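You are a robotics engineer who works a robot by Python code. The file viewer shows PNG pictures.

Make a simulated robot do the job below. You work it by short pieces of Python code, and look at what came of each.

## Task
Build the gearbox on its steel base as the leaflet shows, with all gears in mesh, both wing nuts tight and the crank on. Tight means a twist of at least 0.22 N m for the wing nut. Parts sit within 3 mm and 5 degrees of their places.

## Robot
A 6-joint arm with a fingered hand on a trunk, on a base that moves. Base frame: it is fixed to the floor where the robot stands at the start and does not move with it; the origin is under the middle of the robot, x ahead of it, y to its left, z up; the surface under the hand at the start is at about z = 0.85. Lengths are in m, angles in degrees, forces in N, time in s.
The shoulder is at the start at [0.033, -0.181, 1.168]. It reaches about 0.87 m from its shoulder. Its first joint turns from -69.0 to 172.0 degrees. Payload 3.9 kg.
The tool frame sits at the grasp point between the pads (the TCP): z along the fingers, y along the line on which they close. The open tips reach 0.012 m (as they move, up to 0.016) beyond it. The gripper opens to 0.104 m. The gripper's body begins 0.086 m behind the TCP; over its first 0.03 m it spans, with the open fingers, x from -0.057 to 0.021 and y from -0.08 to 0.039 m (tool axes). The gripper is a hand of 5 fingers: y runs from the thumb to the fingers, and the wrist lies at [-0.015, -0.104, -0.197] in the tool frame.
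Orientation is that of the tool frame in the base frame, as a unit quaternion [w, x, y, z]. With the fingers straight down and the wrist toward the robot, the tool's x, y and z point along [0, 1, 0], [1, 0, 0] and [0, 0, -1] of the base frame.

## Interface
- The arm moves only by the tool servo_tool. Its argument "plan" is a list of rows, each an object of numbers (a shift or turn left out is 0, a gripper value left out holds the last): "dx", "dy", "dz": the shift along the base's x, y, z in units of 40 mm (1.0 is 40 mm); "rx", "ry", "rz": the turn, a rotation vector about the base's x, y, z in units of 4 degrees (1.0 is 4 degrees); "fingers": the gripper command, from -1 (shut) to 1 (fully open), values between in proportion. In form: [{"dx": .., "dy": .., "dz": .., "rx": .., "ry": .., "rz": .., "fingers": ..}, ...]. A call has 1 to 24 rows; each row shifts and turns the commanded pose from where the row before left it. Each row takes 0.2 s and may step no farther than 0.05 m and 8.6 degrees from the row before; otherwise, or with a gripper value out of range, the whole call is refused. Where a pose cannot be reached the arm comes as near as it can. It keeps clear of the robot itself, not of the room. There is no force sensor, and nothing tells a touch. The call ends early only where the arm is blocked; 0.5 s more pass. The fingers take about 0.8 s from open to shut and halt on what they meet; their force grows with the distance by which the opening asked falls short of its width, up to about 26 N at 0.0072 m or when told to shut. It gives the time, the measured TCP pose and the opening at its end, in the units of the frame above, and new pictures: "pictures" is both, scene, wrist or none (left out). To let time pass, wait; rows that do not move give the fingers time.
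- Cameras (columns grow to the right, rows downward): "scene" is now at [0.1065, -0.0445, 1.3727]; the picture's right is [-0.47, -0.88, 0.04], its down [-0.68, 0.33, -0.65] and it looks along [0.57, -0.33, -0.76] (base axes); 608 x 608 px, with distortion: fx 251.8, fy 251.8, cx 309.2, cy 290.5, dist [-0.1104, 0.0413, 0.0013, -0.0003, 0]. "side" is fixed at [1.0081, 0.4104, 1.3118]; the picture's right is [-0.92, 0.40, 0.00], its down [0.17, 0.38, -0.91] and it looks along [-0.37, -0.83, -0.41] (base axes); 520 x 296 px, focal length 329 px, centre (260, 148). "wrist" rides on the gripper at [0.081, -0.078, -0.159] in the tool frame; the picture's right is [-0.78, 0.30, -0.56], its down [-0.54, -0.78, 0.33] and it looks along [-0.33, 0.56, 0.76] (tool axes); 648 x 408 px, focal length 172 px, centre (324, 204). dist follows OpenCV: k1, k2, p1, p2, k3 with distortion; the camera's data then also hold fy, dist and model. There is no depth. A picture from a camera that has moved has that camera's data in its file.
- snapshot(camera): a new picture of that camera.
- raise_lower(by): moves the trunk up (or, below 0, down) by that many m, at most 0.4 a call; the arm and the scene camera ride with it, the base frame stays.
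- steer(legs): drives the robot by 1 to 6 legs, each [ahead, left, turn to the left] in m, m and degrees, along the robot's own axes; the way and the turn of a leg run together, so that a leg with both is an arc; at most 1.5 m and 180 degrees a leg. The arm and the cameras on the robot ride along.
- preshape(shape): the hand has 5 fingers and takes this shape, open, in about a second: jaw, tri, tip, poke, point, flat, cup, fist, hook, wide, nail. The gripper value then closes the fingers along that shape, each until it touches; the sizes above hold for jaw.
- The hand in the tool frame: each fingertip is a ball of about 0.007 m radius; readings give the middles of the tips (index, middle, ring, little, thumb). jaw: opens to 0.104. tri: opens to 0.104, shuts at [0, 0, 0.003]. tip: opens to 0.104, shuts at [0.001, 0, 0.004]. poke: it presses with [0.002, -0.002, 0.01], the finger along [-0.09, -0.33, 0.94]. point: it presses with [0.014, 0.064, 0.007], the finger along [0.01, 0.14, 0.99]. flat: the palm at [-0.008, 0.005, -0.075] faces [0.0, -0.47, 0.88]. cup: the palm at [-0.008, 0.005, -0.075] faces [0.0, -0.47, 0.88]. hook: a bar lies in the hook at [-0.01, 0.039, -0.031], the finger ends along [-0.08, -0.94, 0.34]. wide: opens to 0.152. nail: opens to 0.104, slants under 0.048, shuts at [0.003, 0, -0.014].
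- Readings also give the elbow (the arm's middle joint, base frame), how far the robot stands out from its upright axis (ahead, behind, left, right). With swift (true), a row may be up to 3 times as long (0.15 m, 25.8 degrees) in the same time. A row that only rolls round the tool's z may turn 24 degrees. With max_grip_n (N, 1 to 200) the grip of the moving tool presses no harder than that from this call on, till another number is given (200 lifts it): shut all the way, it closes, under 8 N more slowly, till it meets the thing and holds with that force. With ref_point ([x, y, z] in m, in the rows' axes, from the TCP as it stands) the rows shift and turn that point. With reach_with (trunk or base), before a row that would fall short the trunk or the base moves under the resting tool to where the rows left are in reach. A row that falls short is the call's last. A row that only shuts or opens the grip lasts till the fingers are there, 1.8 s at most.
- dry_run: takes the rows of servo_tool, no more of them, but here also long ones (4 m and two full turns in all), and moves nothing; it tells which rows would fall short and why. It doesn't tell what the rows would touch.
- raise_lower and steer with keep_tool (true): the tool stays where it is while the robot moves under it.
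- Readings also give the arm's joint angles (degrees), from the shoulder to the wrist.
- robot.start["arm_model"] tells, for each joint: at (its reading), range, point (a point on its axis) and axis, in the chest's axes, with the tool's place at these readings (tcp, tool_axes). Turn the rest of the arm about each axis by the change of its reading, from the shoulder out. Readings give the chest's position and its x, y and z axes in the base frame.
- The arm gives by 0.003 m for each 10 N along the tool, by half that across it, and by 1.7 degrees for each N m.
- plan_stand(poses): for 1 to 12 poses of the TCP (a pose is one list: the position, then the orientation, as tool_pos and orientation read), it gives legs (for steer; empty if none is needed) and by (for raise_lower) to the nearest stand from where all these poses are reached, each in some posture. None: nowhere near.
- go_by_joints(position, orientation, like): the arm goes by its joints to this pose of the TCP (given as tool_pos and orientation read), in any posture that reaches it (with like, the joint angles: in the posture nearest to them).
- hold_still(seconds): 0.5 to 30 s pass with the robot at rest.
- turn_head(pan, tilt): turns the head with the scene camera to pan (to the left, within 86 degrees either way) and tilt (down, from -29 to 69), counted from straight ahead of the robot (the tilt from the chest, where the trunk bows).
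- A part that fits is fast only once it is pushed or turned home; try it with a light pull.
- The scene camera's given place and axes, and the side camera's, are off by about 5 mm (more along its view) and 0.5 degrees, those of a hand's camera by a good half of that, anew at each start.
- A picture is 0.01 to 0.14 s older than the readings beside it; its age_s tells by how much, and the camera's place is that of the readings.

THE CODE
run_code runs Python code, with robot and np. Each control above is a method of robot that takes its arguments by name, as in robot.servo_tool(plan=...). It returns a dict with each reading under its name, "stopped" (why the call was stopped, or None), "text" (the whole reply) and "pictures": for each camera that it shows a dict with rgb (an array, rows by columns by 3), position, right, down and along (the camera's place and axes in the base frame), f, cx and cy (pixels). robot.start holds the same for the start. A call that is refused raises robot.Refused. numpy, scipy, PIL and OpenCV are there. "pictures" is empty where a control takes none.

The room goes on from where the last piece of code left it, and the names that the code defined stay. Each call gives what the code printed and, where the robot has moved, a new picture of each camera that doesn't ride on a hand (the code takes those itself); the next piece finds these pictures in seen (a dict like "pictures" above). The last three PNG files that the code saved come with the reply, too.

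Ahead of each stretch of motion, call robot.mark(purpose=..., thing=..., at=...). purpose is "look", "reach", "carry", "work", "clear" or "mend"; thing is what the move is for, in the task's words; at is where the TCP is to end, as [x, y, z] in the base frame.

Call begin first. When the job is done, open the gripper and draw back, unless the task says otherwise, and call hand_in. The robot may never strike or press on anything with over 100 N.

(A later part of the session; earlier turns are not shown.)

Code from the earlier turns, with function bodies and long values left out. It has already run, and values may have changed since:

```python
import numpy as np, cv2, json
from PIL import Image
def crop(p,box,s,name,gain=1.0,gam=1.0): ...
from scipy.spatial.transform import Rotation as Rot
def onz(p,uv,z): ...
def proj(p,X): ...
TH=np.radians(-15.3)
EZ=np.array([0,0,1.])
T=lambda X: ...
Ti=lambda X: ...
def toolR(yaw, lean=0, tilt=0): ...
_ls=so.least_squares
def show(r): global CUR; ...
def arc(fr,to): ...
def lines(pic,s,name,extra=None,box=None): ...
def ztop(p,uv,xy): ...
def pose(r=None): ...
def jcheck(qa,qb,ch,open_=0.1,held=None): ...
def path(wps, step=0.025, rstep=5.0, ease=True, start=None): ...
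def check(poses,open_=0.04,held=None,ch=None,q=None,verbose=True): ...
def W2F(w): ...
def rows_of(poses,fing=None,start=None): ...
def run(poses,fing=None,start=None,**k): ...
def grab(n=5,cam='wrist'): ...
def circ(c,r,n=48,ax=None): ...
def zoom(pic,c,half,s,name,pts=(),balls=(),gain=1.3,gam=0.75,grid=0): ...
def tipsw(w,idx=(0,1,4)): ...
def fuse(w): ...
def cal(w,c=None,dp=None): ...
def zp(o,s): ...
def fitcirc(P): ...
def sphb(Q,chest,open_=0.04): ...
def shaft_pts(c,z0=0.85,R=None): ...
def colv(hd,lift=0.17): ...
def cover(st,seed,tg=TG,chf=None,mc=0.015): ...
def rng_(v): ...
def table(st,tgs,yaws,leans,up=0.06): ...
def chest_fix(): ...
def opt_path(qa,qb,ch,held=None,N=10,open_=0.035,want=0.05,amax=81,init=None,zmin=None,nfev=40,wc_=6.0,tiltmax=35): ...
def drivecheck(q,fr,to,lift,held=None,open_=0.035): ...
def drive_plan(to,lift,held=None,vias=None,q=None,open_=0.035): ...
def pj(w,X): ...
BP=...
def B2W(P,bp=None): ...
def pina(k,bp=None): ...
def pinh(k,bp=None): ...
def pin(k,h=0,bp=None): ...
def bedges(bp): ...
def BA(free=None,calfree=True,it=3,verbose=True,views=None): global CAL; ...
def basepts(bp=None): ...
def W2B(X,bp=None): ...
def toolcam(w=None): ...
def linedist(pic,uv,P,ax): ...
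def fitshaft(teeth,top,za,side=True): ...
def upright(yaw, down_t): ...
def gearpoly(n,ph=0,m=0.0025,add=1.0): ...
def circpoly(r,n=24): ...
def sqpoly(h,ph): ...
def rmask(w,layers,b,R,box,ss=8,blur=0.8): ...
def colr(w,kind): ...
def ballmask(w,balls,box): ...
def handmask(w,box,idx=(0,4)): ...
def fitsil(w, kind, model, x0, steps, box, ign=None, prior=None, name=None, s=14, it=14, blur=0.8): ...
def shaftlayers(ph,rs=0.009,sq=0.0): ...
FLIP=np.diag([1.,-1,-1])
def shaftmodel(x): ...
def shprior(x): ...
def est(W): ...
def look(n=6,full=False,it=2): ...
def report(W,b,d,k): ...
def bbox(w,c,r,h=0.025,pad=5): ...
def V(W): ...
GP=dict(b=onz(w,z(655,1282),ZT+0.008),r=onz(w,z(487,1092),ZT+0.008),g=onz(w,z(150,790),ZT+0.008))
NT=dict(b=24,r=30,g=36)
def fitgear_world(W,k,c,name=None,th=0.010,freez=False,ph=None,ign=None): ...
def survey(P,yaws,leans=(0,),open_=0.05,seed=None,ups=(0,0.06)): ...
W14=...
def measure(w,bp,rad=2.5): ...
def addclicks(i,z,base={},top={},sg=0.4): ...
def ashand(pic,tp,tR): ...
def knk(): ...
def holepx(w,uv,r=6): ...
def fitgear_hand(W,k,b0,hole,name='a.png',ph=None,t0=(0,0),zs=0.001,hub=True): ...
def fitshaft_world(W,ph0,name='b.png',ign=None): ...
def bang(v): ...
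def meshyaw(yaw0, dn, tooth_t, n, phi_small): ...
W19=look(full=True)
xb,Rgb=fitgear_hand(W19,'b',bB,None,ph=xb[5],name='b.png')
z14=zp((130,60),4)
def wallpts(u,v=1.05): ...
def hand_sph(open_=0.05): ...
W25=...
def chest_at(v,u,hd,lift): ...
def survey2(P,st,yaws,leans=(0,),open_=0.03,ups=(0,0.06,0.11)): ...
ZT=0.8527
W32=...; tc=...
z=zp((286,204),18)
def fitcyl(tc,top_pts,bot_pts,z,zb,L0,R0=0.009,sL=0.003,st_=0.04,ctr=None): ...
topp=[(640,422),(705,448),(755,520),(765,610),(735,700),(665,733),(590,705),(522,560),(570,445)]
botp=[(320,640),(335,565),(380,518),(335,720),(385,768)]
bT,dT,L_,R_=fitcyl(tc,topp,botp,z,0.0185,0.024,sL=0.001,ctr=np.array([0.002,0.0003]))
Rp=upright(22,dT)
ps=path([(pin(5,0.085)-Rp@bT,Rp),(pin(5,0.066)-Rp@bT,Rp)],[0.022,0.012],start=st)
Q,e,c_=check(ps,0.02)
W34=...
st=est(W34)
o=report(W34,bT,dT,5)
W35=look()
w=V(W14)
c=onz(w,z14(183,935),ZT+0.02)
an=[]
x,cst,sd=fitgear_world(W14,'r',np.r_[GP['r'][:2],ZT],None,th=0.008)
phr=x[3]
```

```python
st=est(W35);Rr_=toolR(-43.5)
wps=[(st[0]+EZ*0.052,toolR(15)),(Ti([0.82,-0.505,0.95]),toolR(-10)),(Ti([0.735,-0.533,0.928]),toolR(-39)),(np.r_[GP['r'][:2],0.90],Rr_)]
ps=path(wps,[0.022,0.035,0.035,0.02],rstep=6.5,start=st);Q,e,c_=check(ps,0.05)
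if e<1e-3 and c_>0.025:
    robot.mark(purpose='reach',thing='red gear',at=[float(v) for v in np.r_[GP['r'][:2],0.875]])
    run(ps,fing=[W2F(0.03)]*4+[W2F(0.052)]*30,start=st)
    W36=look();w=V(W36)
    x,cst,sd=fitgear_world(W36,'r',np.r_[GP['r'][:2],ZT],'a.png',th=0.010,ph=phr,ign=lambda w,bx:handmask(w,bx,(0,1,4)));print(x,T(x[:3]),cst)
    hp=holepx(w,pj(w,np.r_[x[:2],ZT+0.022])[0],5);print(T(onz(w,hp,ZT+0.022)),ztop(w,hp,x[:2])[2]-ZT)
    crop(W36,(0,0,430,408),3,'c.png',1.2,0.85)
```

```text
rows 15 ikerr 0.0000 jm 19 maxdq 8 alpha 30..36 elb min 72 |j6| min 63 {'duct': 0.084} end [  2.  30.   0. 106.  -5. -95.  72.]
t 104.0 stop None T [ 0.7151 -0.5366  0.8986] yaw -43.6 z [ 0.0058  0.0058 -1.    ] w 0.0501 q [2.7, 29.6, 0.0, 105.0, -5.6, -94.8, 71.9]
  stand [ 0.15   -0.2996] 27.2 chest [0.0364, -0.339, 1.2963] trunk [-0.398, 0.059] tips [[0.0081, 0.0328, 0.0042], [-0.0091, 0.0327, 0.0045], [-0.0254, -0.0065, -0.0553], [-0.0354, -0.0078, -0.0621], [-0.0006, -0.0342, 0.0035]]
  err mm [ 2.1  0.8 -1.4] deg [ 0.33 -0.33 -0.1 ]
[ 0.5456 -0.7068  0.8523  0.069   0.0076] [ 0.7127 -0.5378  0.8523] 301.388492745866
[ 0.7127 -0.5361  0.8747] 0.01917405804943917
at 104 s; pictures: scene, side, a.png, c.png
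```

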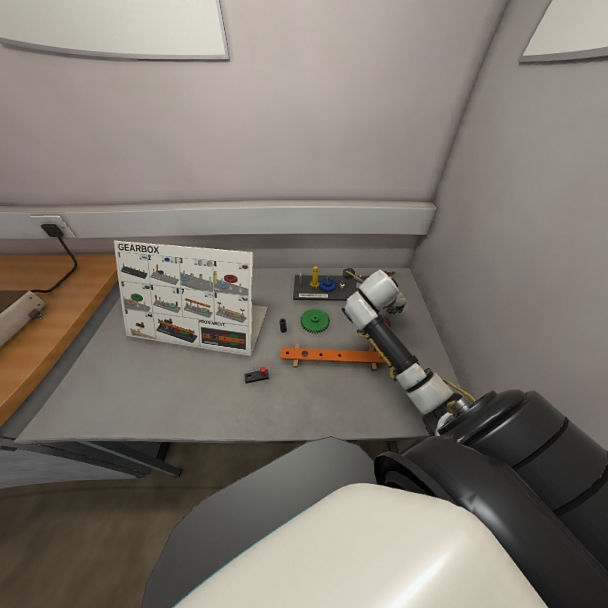

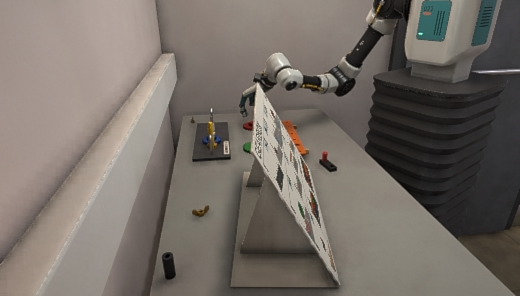

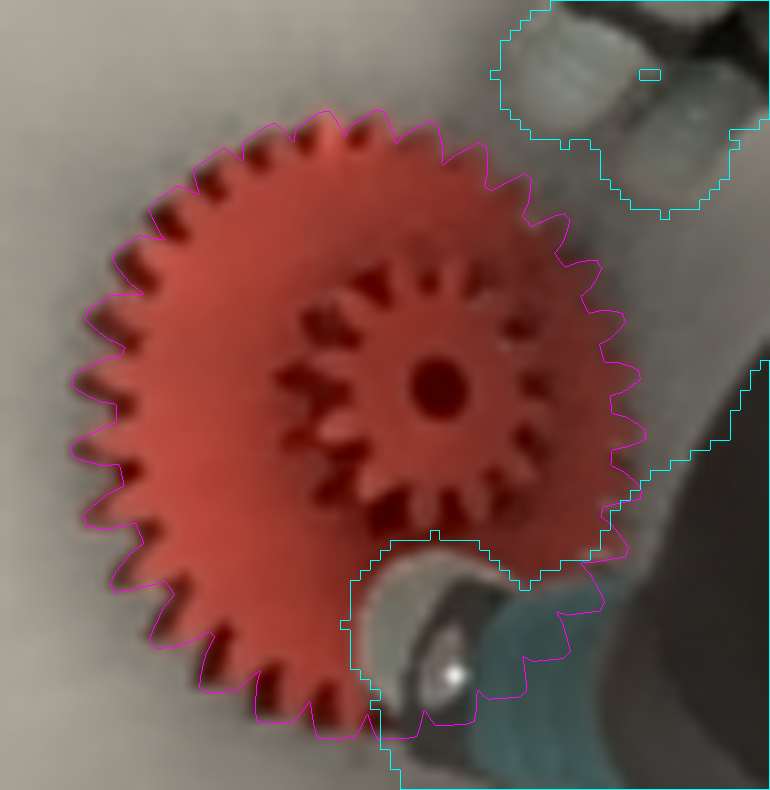

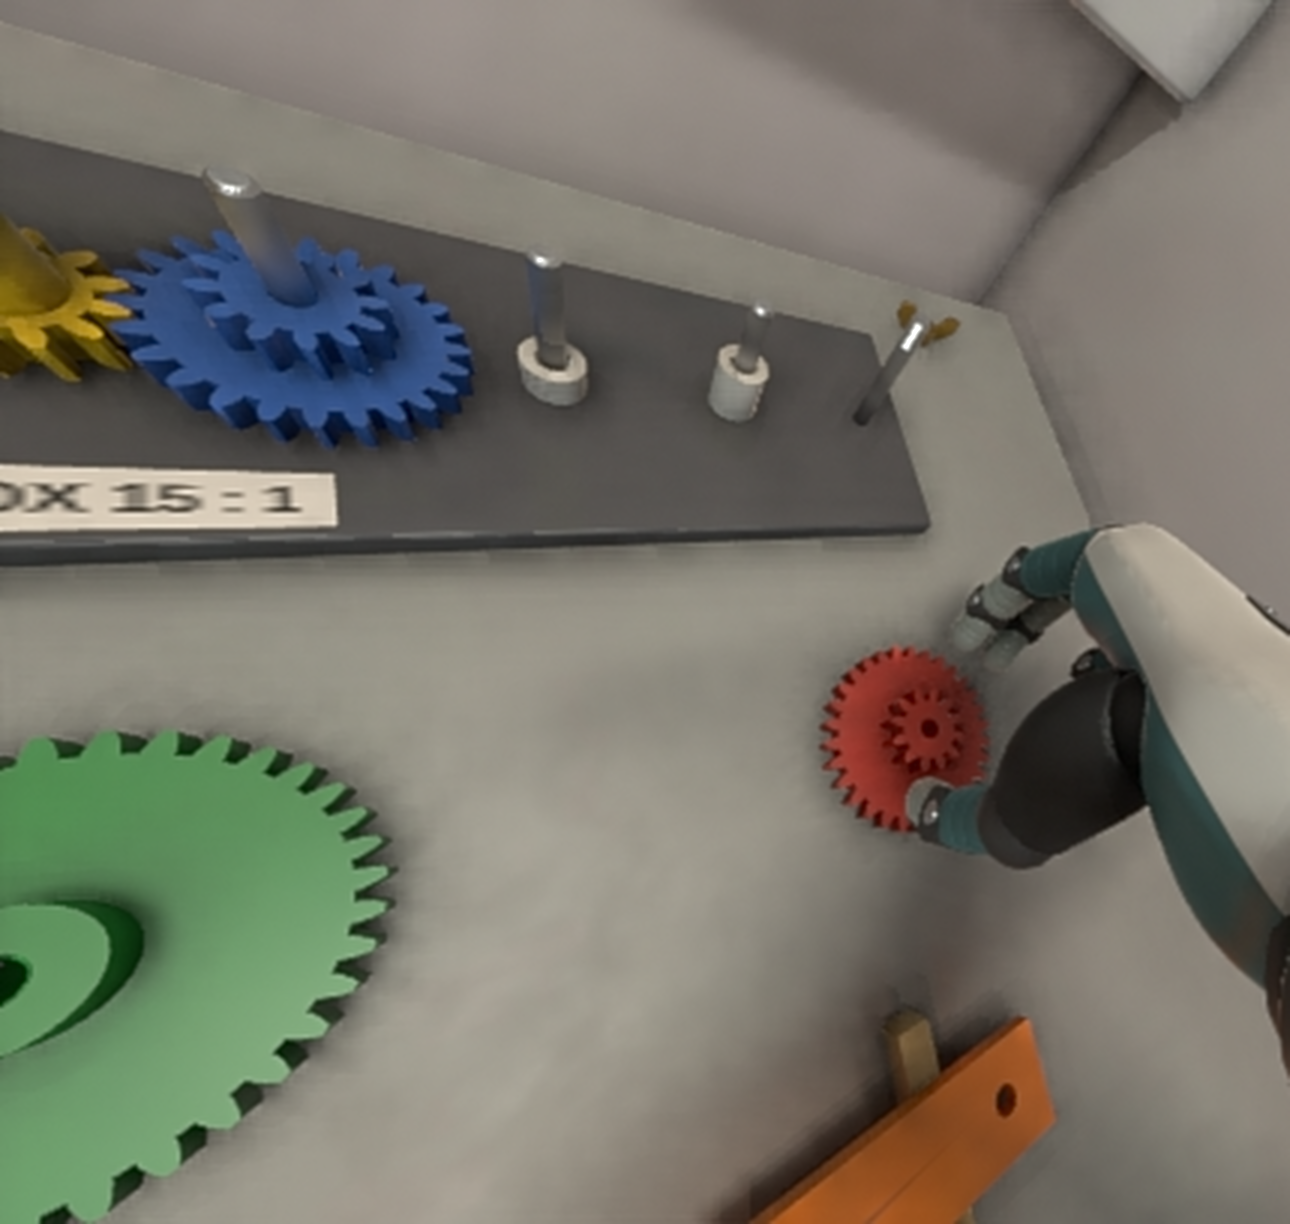

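```python
GP['r']=x[:3].copy();phr=x[3];hpr=hp
def gpts(c,n,ph,h): 
    a=BP['yaw']+np.radians(ph)+np.arange(n)*2*np.pi/n;return c+EZ*h+np.c_[np.cos(a),np.sin(a),0*a]*(n*0.00125+0.0024)
phB_big=bang(est(W19)[1]@Rgb@np.array([np.cos(xb[5]),np.sin(xb[5]),0]))%15;print(phB_big)
phB_pin=(phB_big+(25.1-2.4))%30;print(phB_pin,(phB_pin+15)%30)
zoom(V(W36),(100,105),(65,52),10,'a.png',pts=[gpts(pin(3,0),24,phB_big,0.002),gpts(pin(3,0),24,phB_big,0.012),gpts(pin(3,0),12,phB_pin,0.024),gpts(pin(3,0),12,phB_pin+15,0.022)],gain=1.5)
w=V(W25);zoom(w,proj(w,pin(3,0.02)),(32,32),18,'b.png',pts=[gpts(pin(3,0),24,phB_big,0.002),gpts(pin(3,0),24,phB_big,0.012),gpts(pin(3,0),12,phB_pin,0.024),gpts(pin(3,0),12,phB_pin+15,0.022)],gain=1.5)
```

```text
13.480090161604153
6.180090161604156 21.180090161604156
a.png origin 35 53 scale 10
b.png origin 228 204 scale 18
at 104 s; pictures: a.png, b.png
```

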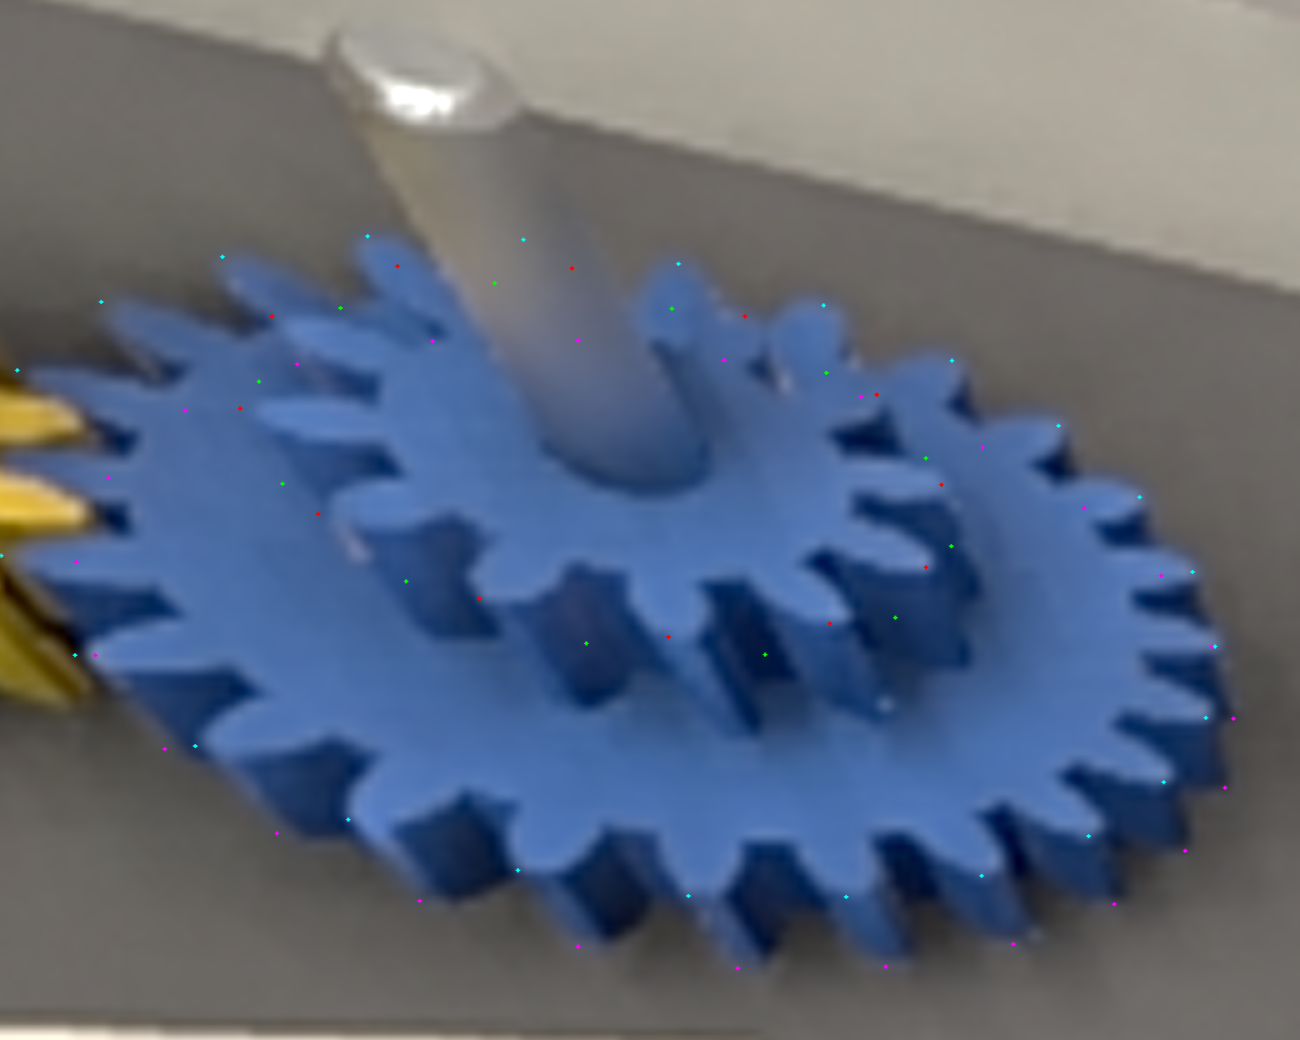

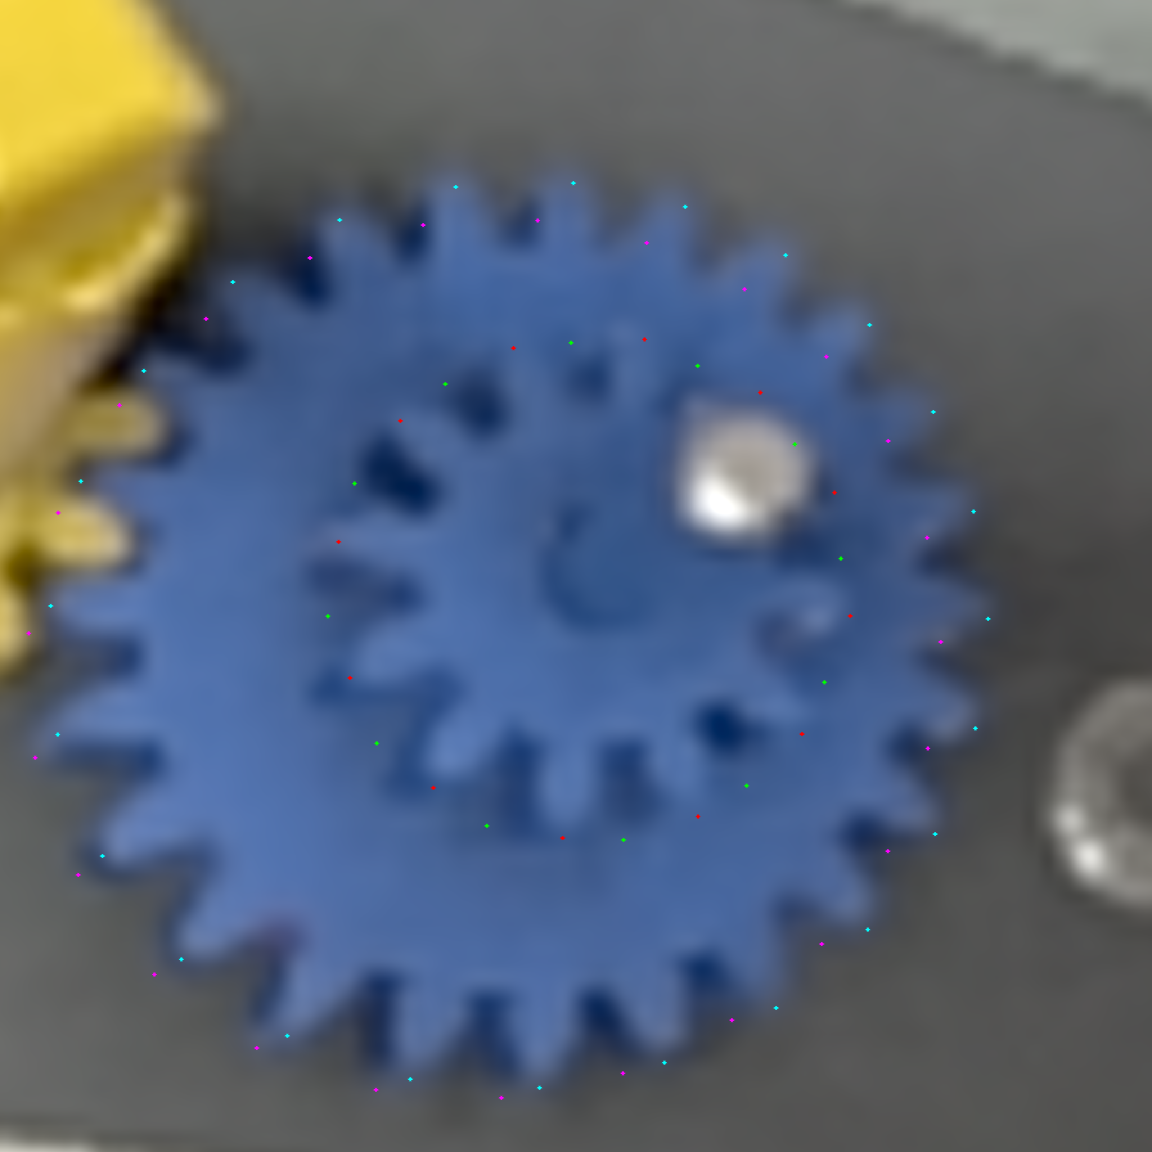

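```python
cr=Ti([0.7129,-0.5372,0]);st=est(W36)
gp=np.r_[cr[:2],ZT+0.0228]-Rr_@np.array([0.0,-0.001,0])
run([(gp+EZ*d,Rr_) for d in (0.016,0.008,0.003,0)],fing=W2F(0.047),start=st)
show(robot.servo_tool(plan=[dict(fingers=-1)],max_grip_n=12))
W37=look();st=est(W37);print('grip height',st[0][2]-ZT);w=V(W37)
zoom(w,(312,238),(48,44),12,'a.png',balls=tipsw(w),pts=[circ(np.r_[cr[:2],ZT+0.010],0.04),np.r_[cr[:2],ZT+0.022]],gain=1.6)
```

```text
t 105.2 stop None T [ 0.7131 -0.5368  0.8768] yaw -43.7 z [-0.0062 -0.0014 -1.    ] w 0.0468 q [2.2, 27.7, 0.0, 101.8, -7.6, -91.9, 71.7]
  stand [ 0.15   -0.2996] 27.2 chest [0.0364, -0.339, 1.2962] trunk [-0.398, 0.059] tips [[0.0081, 0.0295, 0.0032], [-0.0089, 0.0301, 0.0038], [-0.0254, -0.0065, -0.0553], [-0.0354, -0.0078, -0.0621], [0.0003, -0.031, 0.0032]]
  err mm [-0.5  1.1  1.3] deg [-0.08  0.35 -0.24]
t 106.5 stop None T [ 0.7138 -0.5381  0.8769] yaw -43.7 z [-0.0034 -0.002  -1.    ] w 0.0277 q [2.2, 27.7, 0.0, 101.9, -7.6, -91.9, 71.7]
  stand [ 0.15   -0.2996] 27.2 chest [0.0362, -0.3388, 1.2963] trunk [-0.398, 0.059] tips [[0.0085, 0.0159, 0.003], [-0.0098, 0.0178, 0.0032], [-0.0248, -0.0069, -0.0572], [-0.0365, -0.0079, -0.0638], [-0.0001, -0.0201, 0.002]]
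grip height 0.02481047761722044
a.png origin 264 194 scale 12
at 107 s; pictures: scene, side, a.png
```

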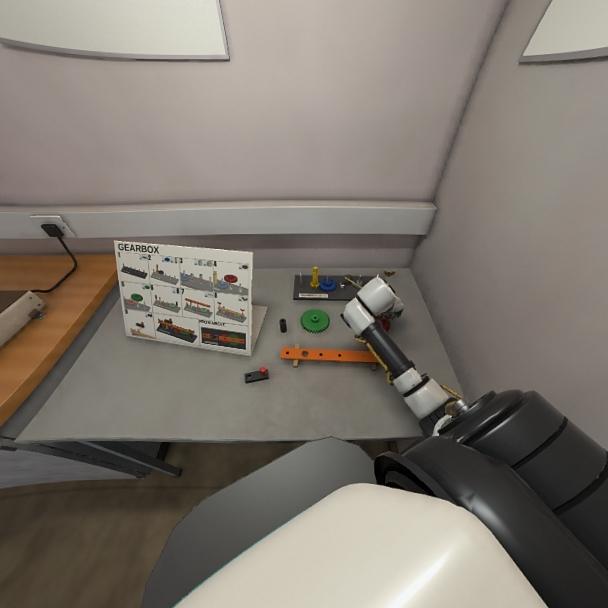

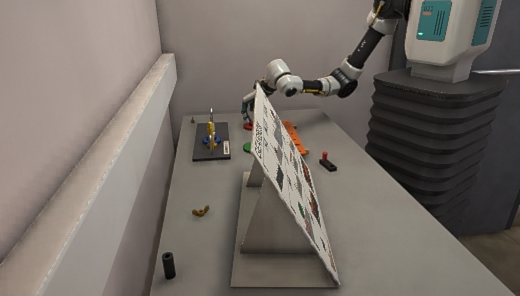

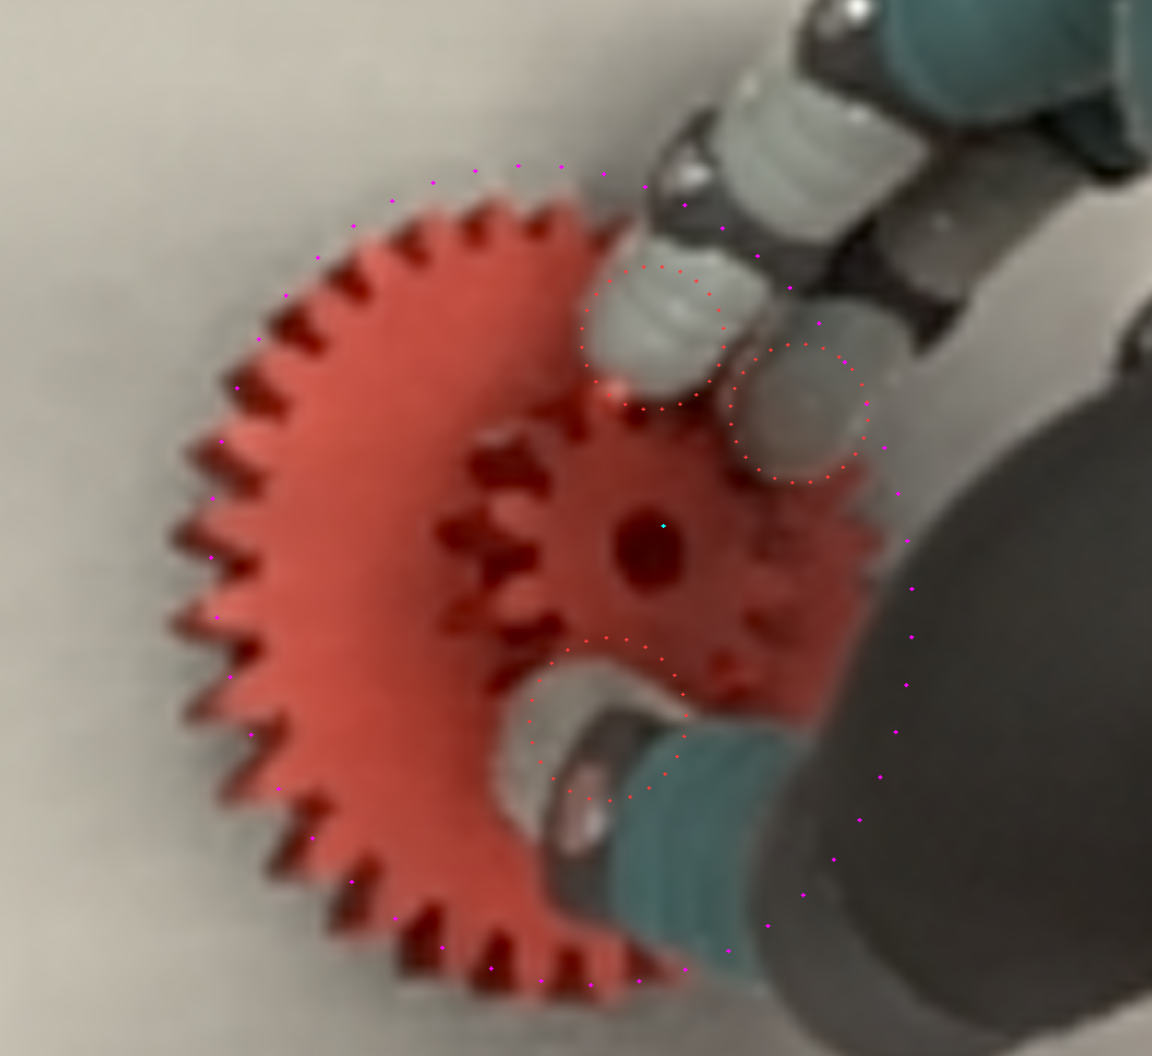

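```python
c=onz(w,zp((264,194),12)(650,549),ZT+0.0215);print(T(c))
gp=np.r_[c[:2],st[0][2]-0.0024]-Rr_@np.array([0.0,-0.0015,0])
robot.mark(purpose='mend',thing='red gear',at=[float(v) for v in gp])
show(robot.servo_tool(plan=[dict(fingers=W2F(0.042))]))
run([((gp+st[0])/2,Rr_),(gp,Rr_)],start=st)
show(robot.servo_tool(plan=[dict(fingers=-1)],max_grip_n=12))
W38=look();st=est(W38);print('grip height',st[0][2]-ZT);w=V(W38)
zoom(w,(312,238),(48,44),12,'a.png',balls=tipsw(w),pts=[circ(np.r_[c[:2],ZT+0.010],0.04),np.r_[c[:2],ZT+0.022]],gain=1.6)
```

```text
[ 0.7112 -0.5353  0.8742]
t 107.6 stop None T [ 0.7122 -0.5363  0.8765] yaw -43.7 z [-0.0034 -0.002  -1.    ] w 0.0416 q [2.2, 27.7, 0.0, 101.8, -7.6, -91.8, 71.7]
  stand [ 0.15   -0.2996] 27.2 chest [0.0364, -0.339, 1.2962] trunk [-0.398, 0.059] tips [[0.0089, 0.0279, 0.004], [-0.0091, 0.0286, 0.0037], [-0.0251, -0.0069, -0.0554], [-0.0371, -0.008, -0.0622], [0.0002, -0.0294, 0.0027]]
t 108.5 stop None T [ 0.7104 -0.5358  0.8747] yaw -43.2 z [-0.0062 -0.0014 -1.    ] w 0.0411 q [1.8, 27.4, 0.0, 102.0, -7.7, -91.4, 71.4]
  stand [ 0.15   -0.2996] 27.2 chest [0.0363, -0.3389, 1.2962] trunk [-0.398, 0.059] tips [[0.0089, 0.0279, 0.004], [-0.0091, 0.0286, 0.0037], [-0.0251, -0.0069, -0.0554], [-0.0371, -0.008, -0.0622], [0.0002, -0.0294, 0.0027]]
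  err mm [-1.9  0.5 -0.4] deg [-0.08  0.35  0.27]
t 109.8 stop None T [ 0.7104 -0.5359  0.8744] yaw -43.2 z [-0.0062 -0.0014 -1.    ] w 0.0251 q [1.8, 27.4, 0.0, 102.0, -7.8, -91.4, 71.4]
  stand [ 0.15   -0.2996] 27.2 chest [0.0364, -0.339, 1.2962] trunk [-0.398, 0.059] tips [[0.0089, 0.0184, 0.0039], [-0.0092, 0.0195, 0.0042], [-0.0246, -0.0066, -0.0598], [-0.0362, -0.0072, -0.0662], [0.0002, -0.021, 0.0029]]
grip height 0.021792143090375582
a.png origin 264 194 scale 12
at 110 s; pictures: scene, side, a.png
```

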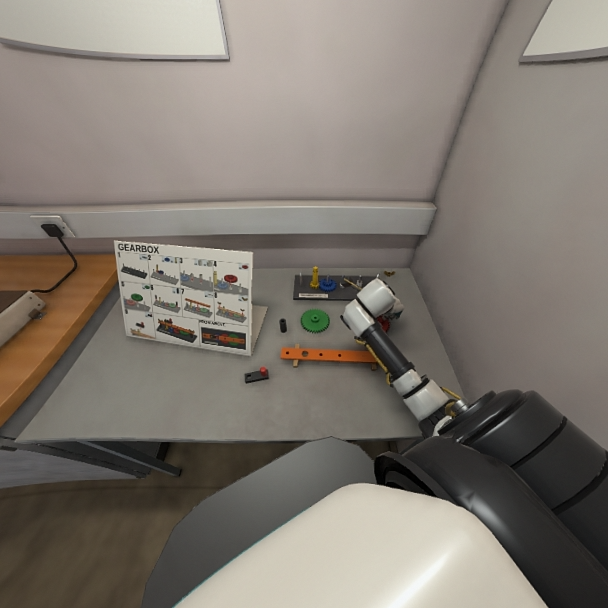

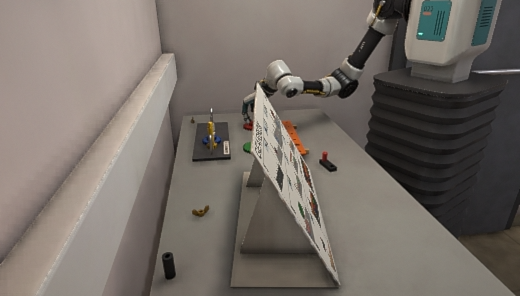

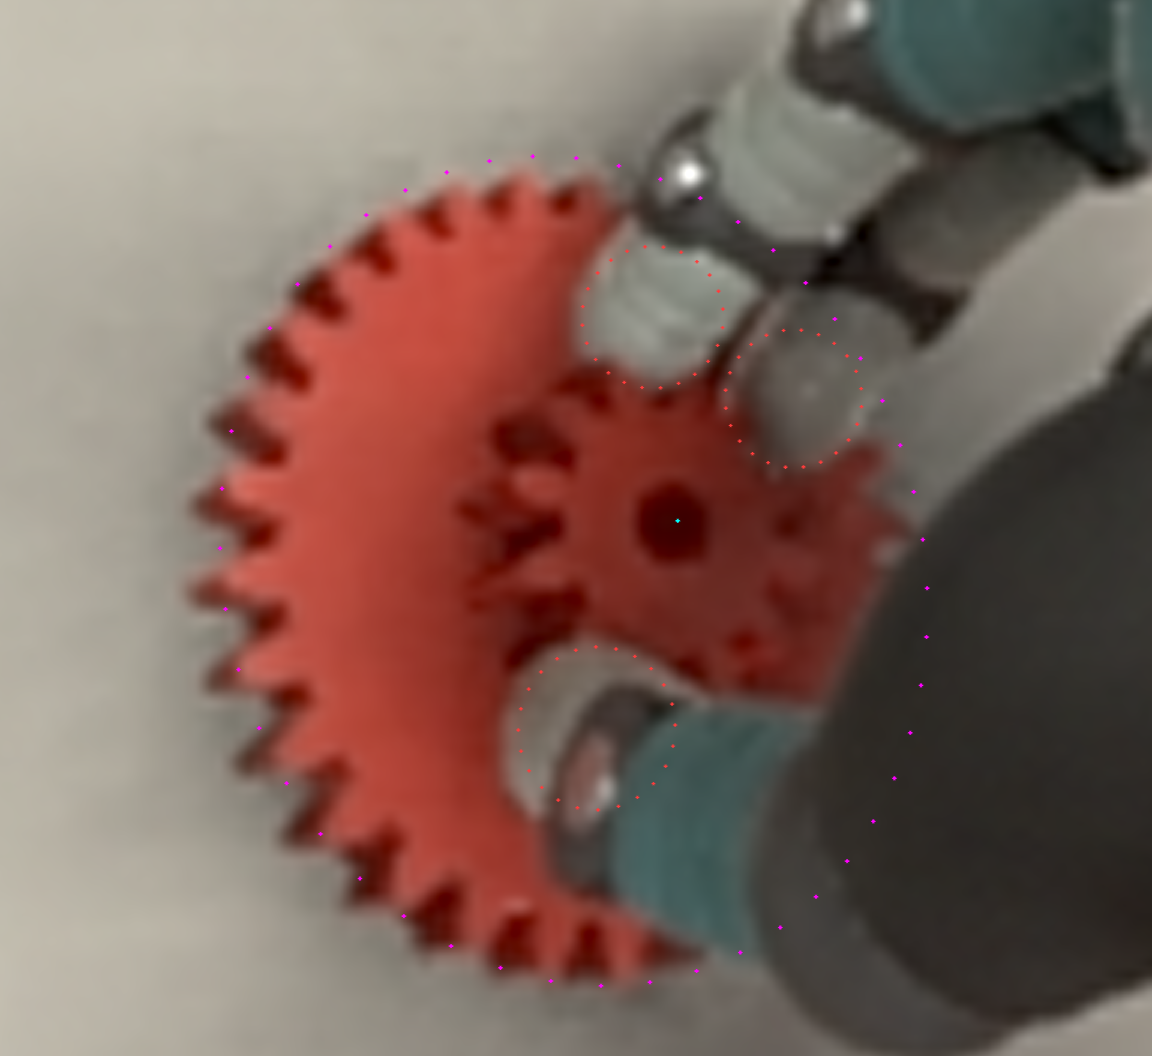

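```python
def fitgear_hand(W,k,b0,hole,name='a.png',ph=None,t0=(0,0),zs=0.0007,ts=0.025):
    tc=toolcam(W);u=pj(tc,np.vstack([circ(b0,NT[k]*0.00125+0.004),circ(np.array(b0)-[0,0,0.01],NT[k]*0.00125+0.004)]))
    bx=(int(u[:,0].min())-5,int(u[:,1].min())-5,int(u[:,0].max())+5,int(u[:,1].max())+5)
    ig=handmask(tc,bx,(0,1,4))
    RR=lambda x:Rot.from_rotvec([x[3],x[4],0]).as_matrix()@FLIP
    def model(x): return [(gearpoly(NT[k],x[5],add=x[6]),0,0.0095)],x[:3],RR(x)
    def pr(x):
        r=[(x[2]-b0[2])/zs*2,x[3]/ts*2,x[4]/ts*2,(x[6]-0.8)/0.1]
        if hole is not None:r+=list((pj(tc,x[:3]+RR(x)[:,2]*0.021)[0]-hole)/0.1)
        return np.array(r)
    st=[2e-4]*3+[0.008,0.008,0.005,0.05]
    cs=[fitsil(tc,k,model,[*b0,*t0,p,0.8],st,bx,ig,pr,it=5) for p in (np.arange(3)*2*np.pi/NT[k]/3 if ph is None else [ph])]
    x=min(cs,key=lambda a:a[1])[0]
    x,c,sd=fitsil(tc,k,model,x,st,bx,ig,pr,name=name,s=9);print('hand fit',x,'tilt',np.degrees(x[3:5]).round(1),round(c))
    return x,RR(x)
hp=holepx(w,zp((264,194),12)(673,523),5);bR=np.array([0,-0.0015,0.0218])
xr0,_=fitgear_hand(W38,'r',bR,hp,name=None);print('true tilt on table',np.degrees(st[1].T@-EZ))
Rp=toolR(8);tg=pin(4,0.068)-Rp@xr0[:3]
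wps=[(st[0]+EZ*0.035,st[1]),(Ti([0.745,-0.51,0.95]),toolR(-30)),(Ti([0.83,-0.455,0.965]),toolR(-3)),(tg,Rp)]
ps=path(wps,[0.018,0.03,0.033,0.025],rstep=6,start=st);Q,e,c_=check(ps,0.035)
if e<1e-3 and c_>0.025:
    robot.mark(purpose='carry',thing='red gear',at=[float(v) for v in pin(4,0.036)])
    run(ps,start=st)
    W39=look(8);w=V(W39);hp=holepx(w,hp,5)
    xr,Rgr=fitgear_hand(W39,'r',xr0[:3],hp,ph=xr0[5]);report(W39,xr[:3],-Rgr[:,2],4)
    zoom(w,(285,228),(70,56),9,'b.png',pts=[gpts(pin(3,0),12,phB_pin,0.024),np.array([pin(k,BP['h3']) for k in(3,4,5)])],gain=1.5)
```

```text
hand fit [ 0.0003 -0.001   0.0228  0.0217  0.0216  0.1274  0.7007] tilt [1.2 1.2] 268
true tilt on table [ 0.3063  0.1131 57.2948]
rows 13 ikerr 0.0000 jm 18 maxdq 7 alpha 26..32 elb min 76 |j6| min 75 {'duct': 0.081} end [ 34.  26.   0.  76.  15. -75.  12.]
t 113.8 stop None T [ 0.8721 -0.4373  0.9524] yaw 7.8 z [ 0.0011  0.0017 -1.    ] w 0.0244 q [33.2, 25.6, 0.0, 77.5, 14.6, -74.8, 13.0]
  stand [ 0.15   -0.2996] 27.2 chest [0.0383, -0.3379, 1.2951] trunk [-0.398, 0.059] tips [[0.0089, 0.0184, 0.0039], [-0.0092, 0.0187, 0.0044], [-0.0249, -0.0042, -0.0657], [-0.0376, -0.005, -0.0717], [0.0017, -0.0204, 0.0031]]
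  err mm [-1.2 -0.3 -1.4] deg [ 0.1  -0.06 -0.24]
hand fit [ 0.0013 -0.0022  0.0223  0.0078  0.0232  0.1164  0.7182] tilt [0.4 1.3] 330
part bottom rel. pin 4 [-1.3 -2.  67.8] tilt [-1.4 -0.5] dp [-0.1  0.6  0.2  0.6  0.1 -0.5]
b.png origin 215 172 scale 9
at 114 s; pictures: scene, side, a.png, b.png
```

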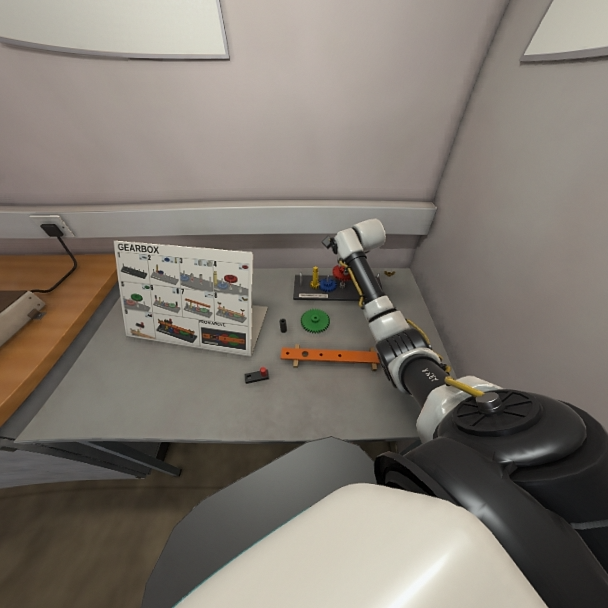

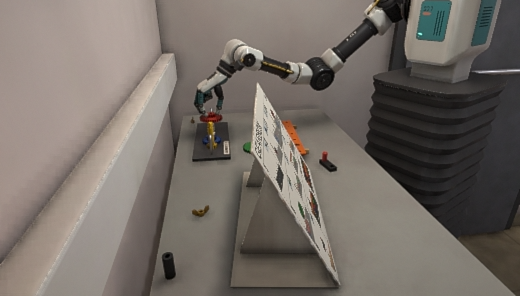

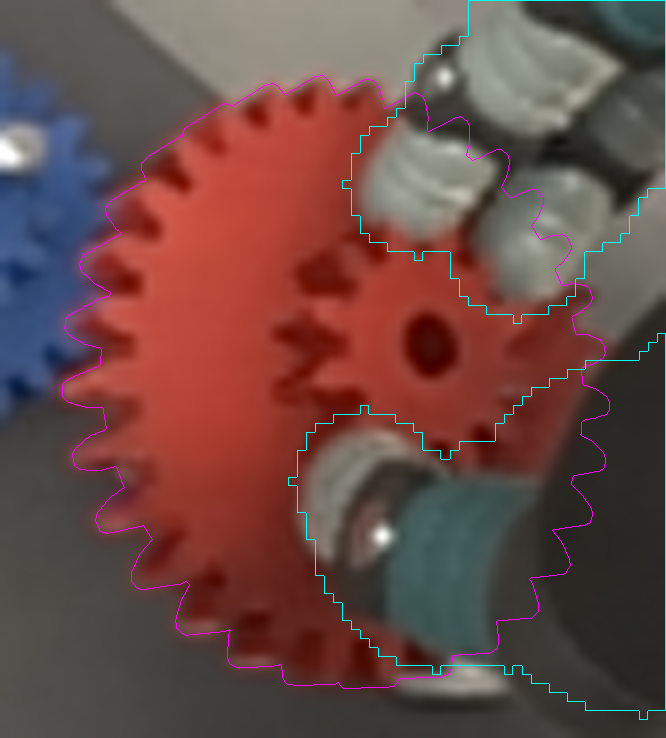

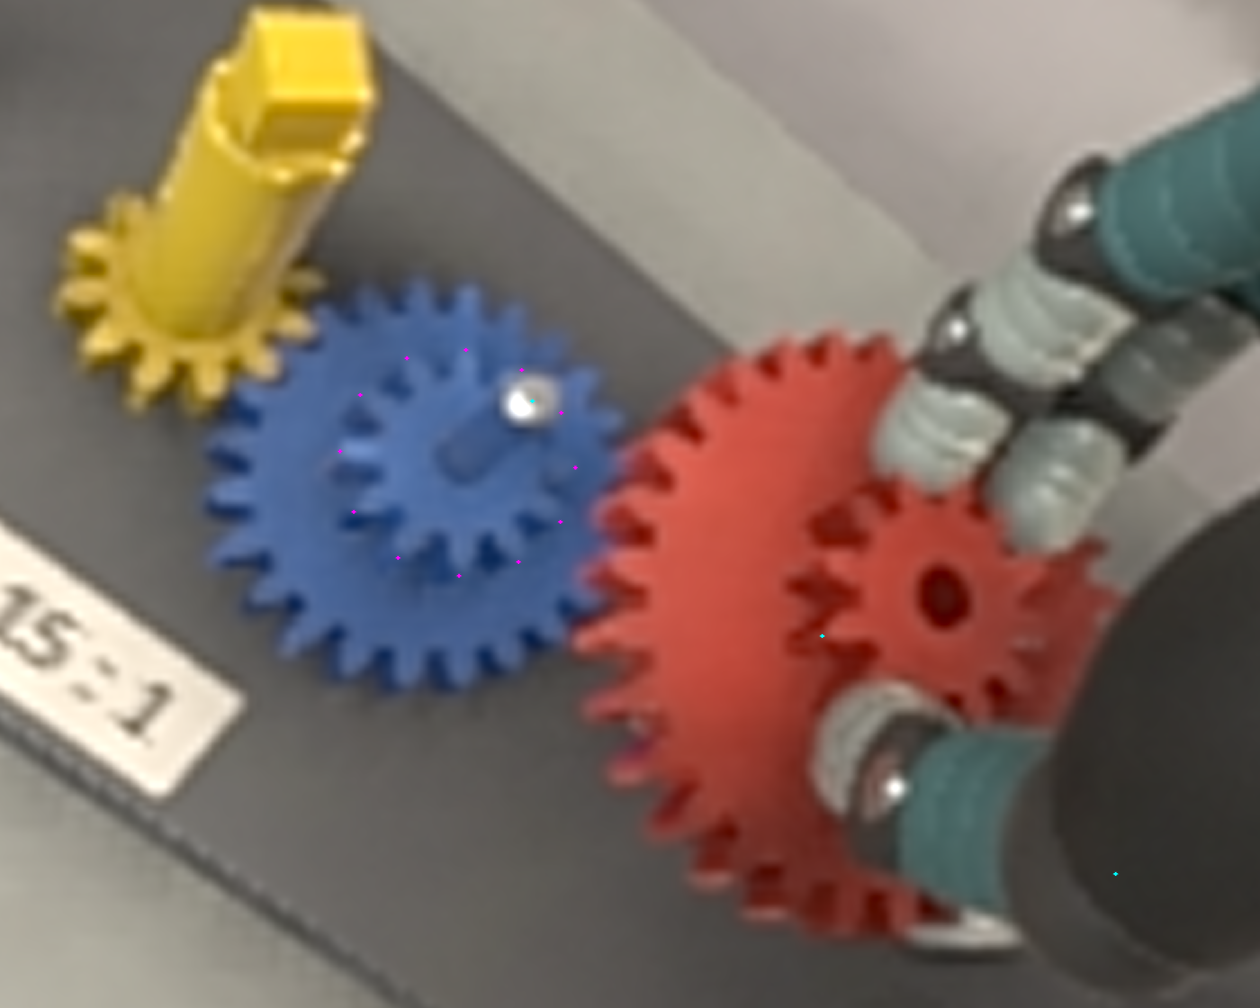

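```python
bR=np.array([0.0010,-0.0019,0.0222]);dR=Rot.from_rotvec(np.radians([-0.2,0.6,0])).as_matrix()[:,2]
tR_=Rgr@np.array([np.cos(xr[5]),np.sin(xr[5]),0])
yw=meshyaw(8,dR,tR_,30,6.5);print(yw);Rp=upright(yw,dR);st=est(W39);report(W39,bR,dR,4)
ps=[(pin(4,0.065)-Rp@bR,upright((yw+8)/2,dR))]+[(pin(4,h)-Rp@bR,Rp) for h in (0.061,0.058,0.055,0.052,0.047,0.041,0.035,0.031)]
run(ps,start=st)
W40=look();w=V(W40);report(W40,bR,dR,4)
x2,Rg2=fitgear_hand(W40,'r',bR,None,ph=xr[5],name=None);print('phase',bang(est(W40)[1]@Rg2@np.array([np.cos(x2[5]),np.sin(x2[5]),0]))%12,(180-6.5*0.4+6)%12)
zoom(w,(295,228),(70,56),9,'b.png',pts=[gpts(pin(3,0),12,phB_pin,0.024),np.array([pin(k,BP['h3']) for k in(3,4,5)])],gain=1.5)
```

```text
7.18261230732179
part bottom rel. pin 4 [-1.  -1.7 68. ] tilt [-0.8  0.2] dp [-0.1  0.6  0.2  0.6  0.1 -0.5]
t 116.0 stop None T [ 0.8738 -0.4375  0.917 ] yaw 7.3 z [-0.01   -0.0078 -0.9999] w 0.023 q [32.8, 23.9, 0.0, 71.6, 12.7, -69.6, 12.3]
  stand [ 0.15   -0.2996] 27.2 chest [0.0381, -0.339, 1.2955] trunk [-0.398, 0.059] tips [[0.0086, 0.017, 0.0038], [-0.0092, 0.0187, 0.0044], [-0.0249, -0.0042, -0.0657], [-0.0376, -0.005, -0.0717], [-0.0003, -0.0216, 0.0027]]
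  err mm [-0.5 -0.2  0.8] deg [0.18 0.45 0.09]
part bottom rel. pin 4 [-0.5  0.2 31.7] tilt [-0.2 -0.4] dp [ 0.9 -0.1  0.6  0.4 -0.4 -0.6]
hand fit [ 0.0017 -0.003   0.0218 -0.0261  0.0191  0.107   0.7424] tilt [-1.5  1.1] 607
phase 2.972211455362185 3.4000000000000057
b.png origin 225 172 scale 9
at 116 s; pictures: scene, side, b.png
```

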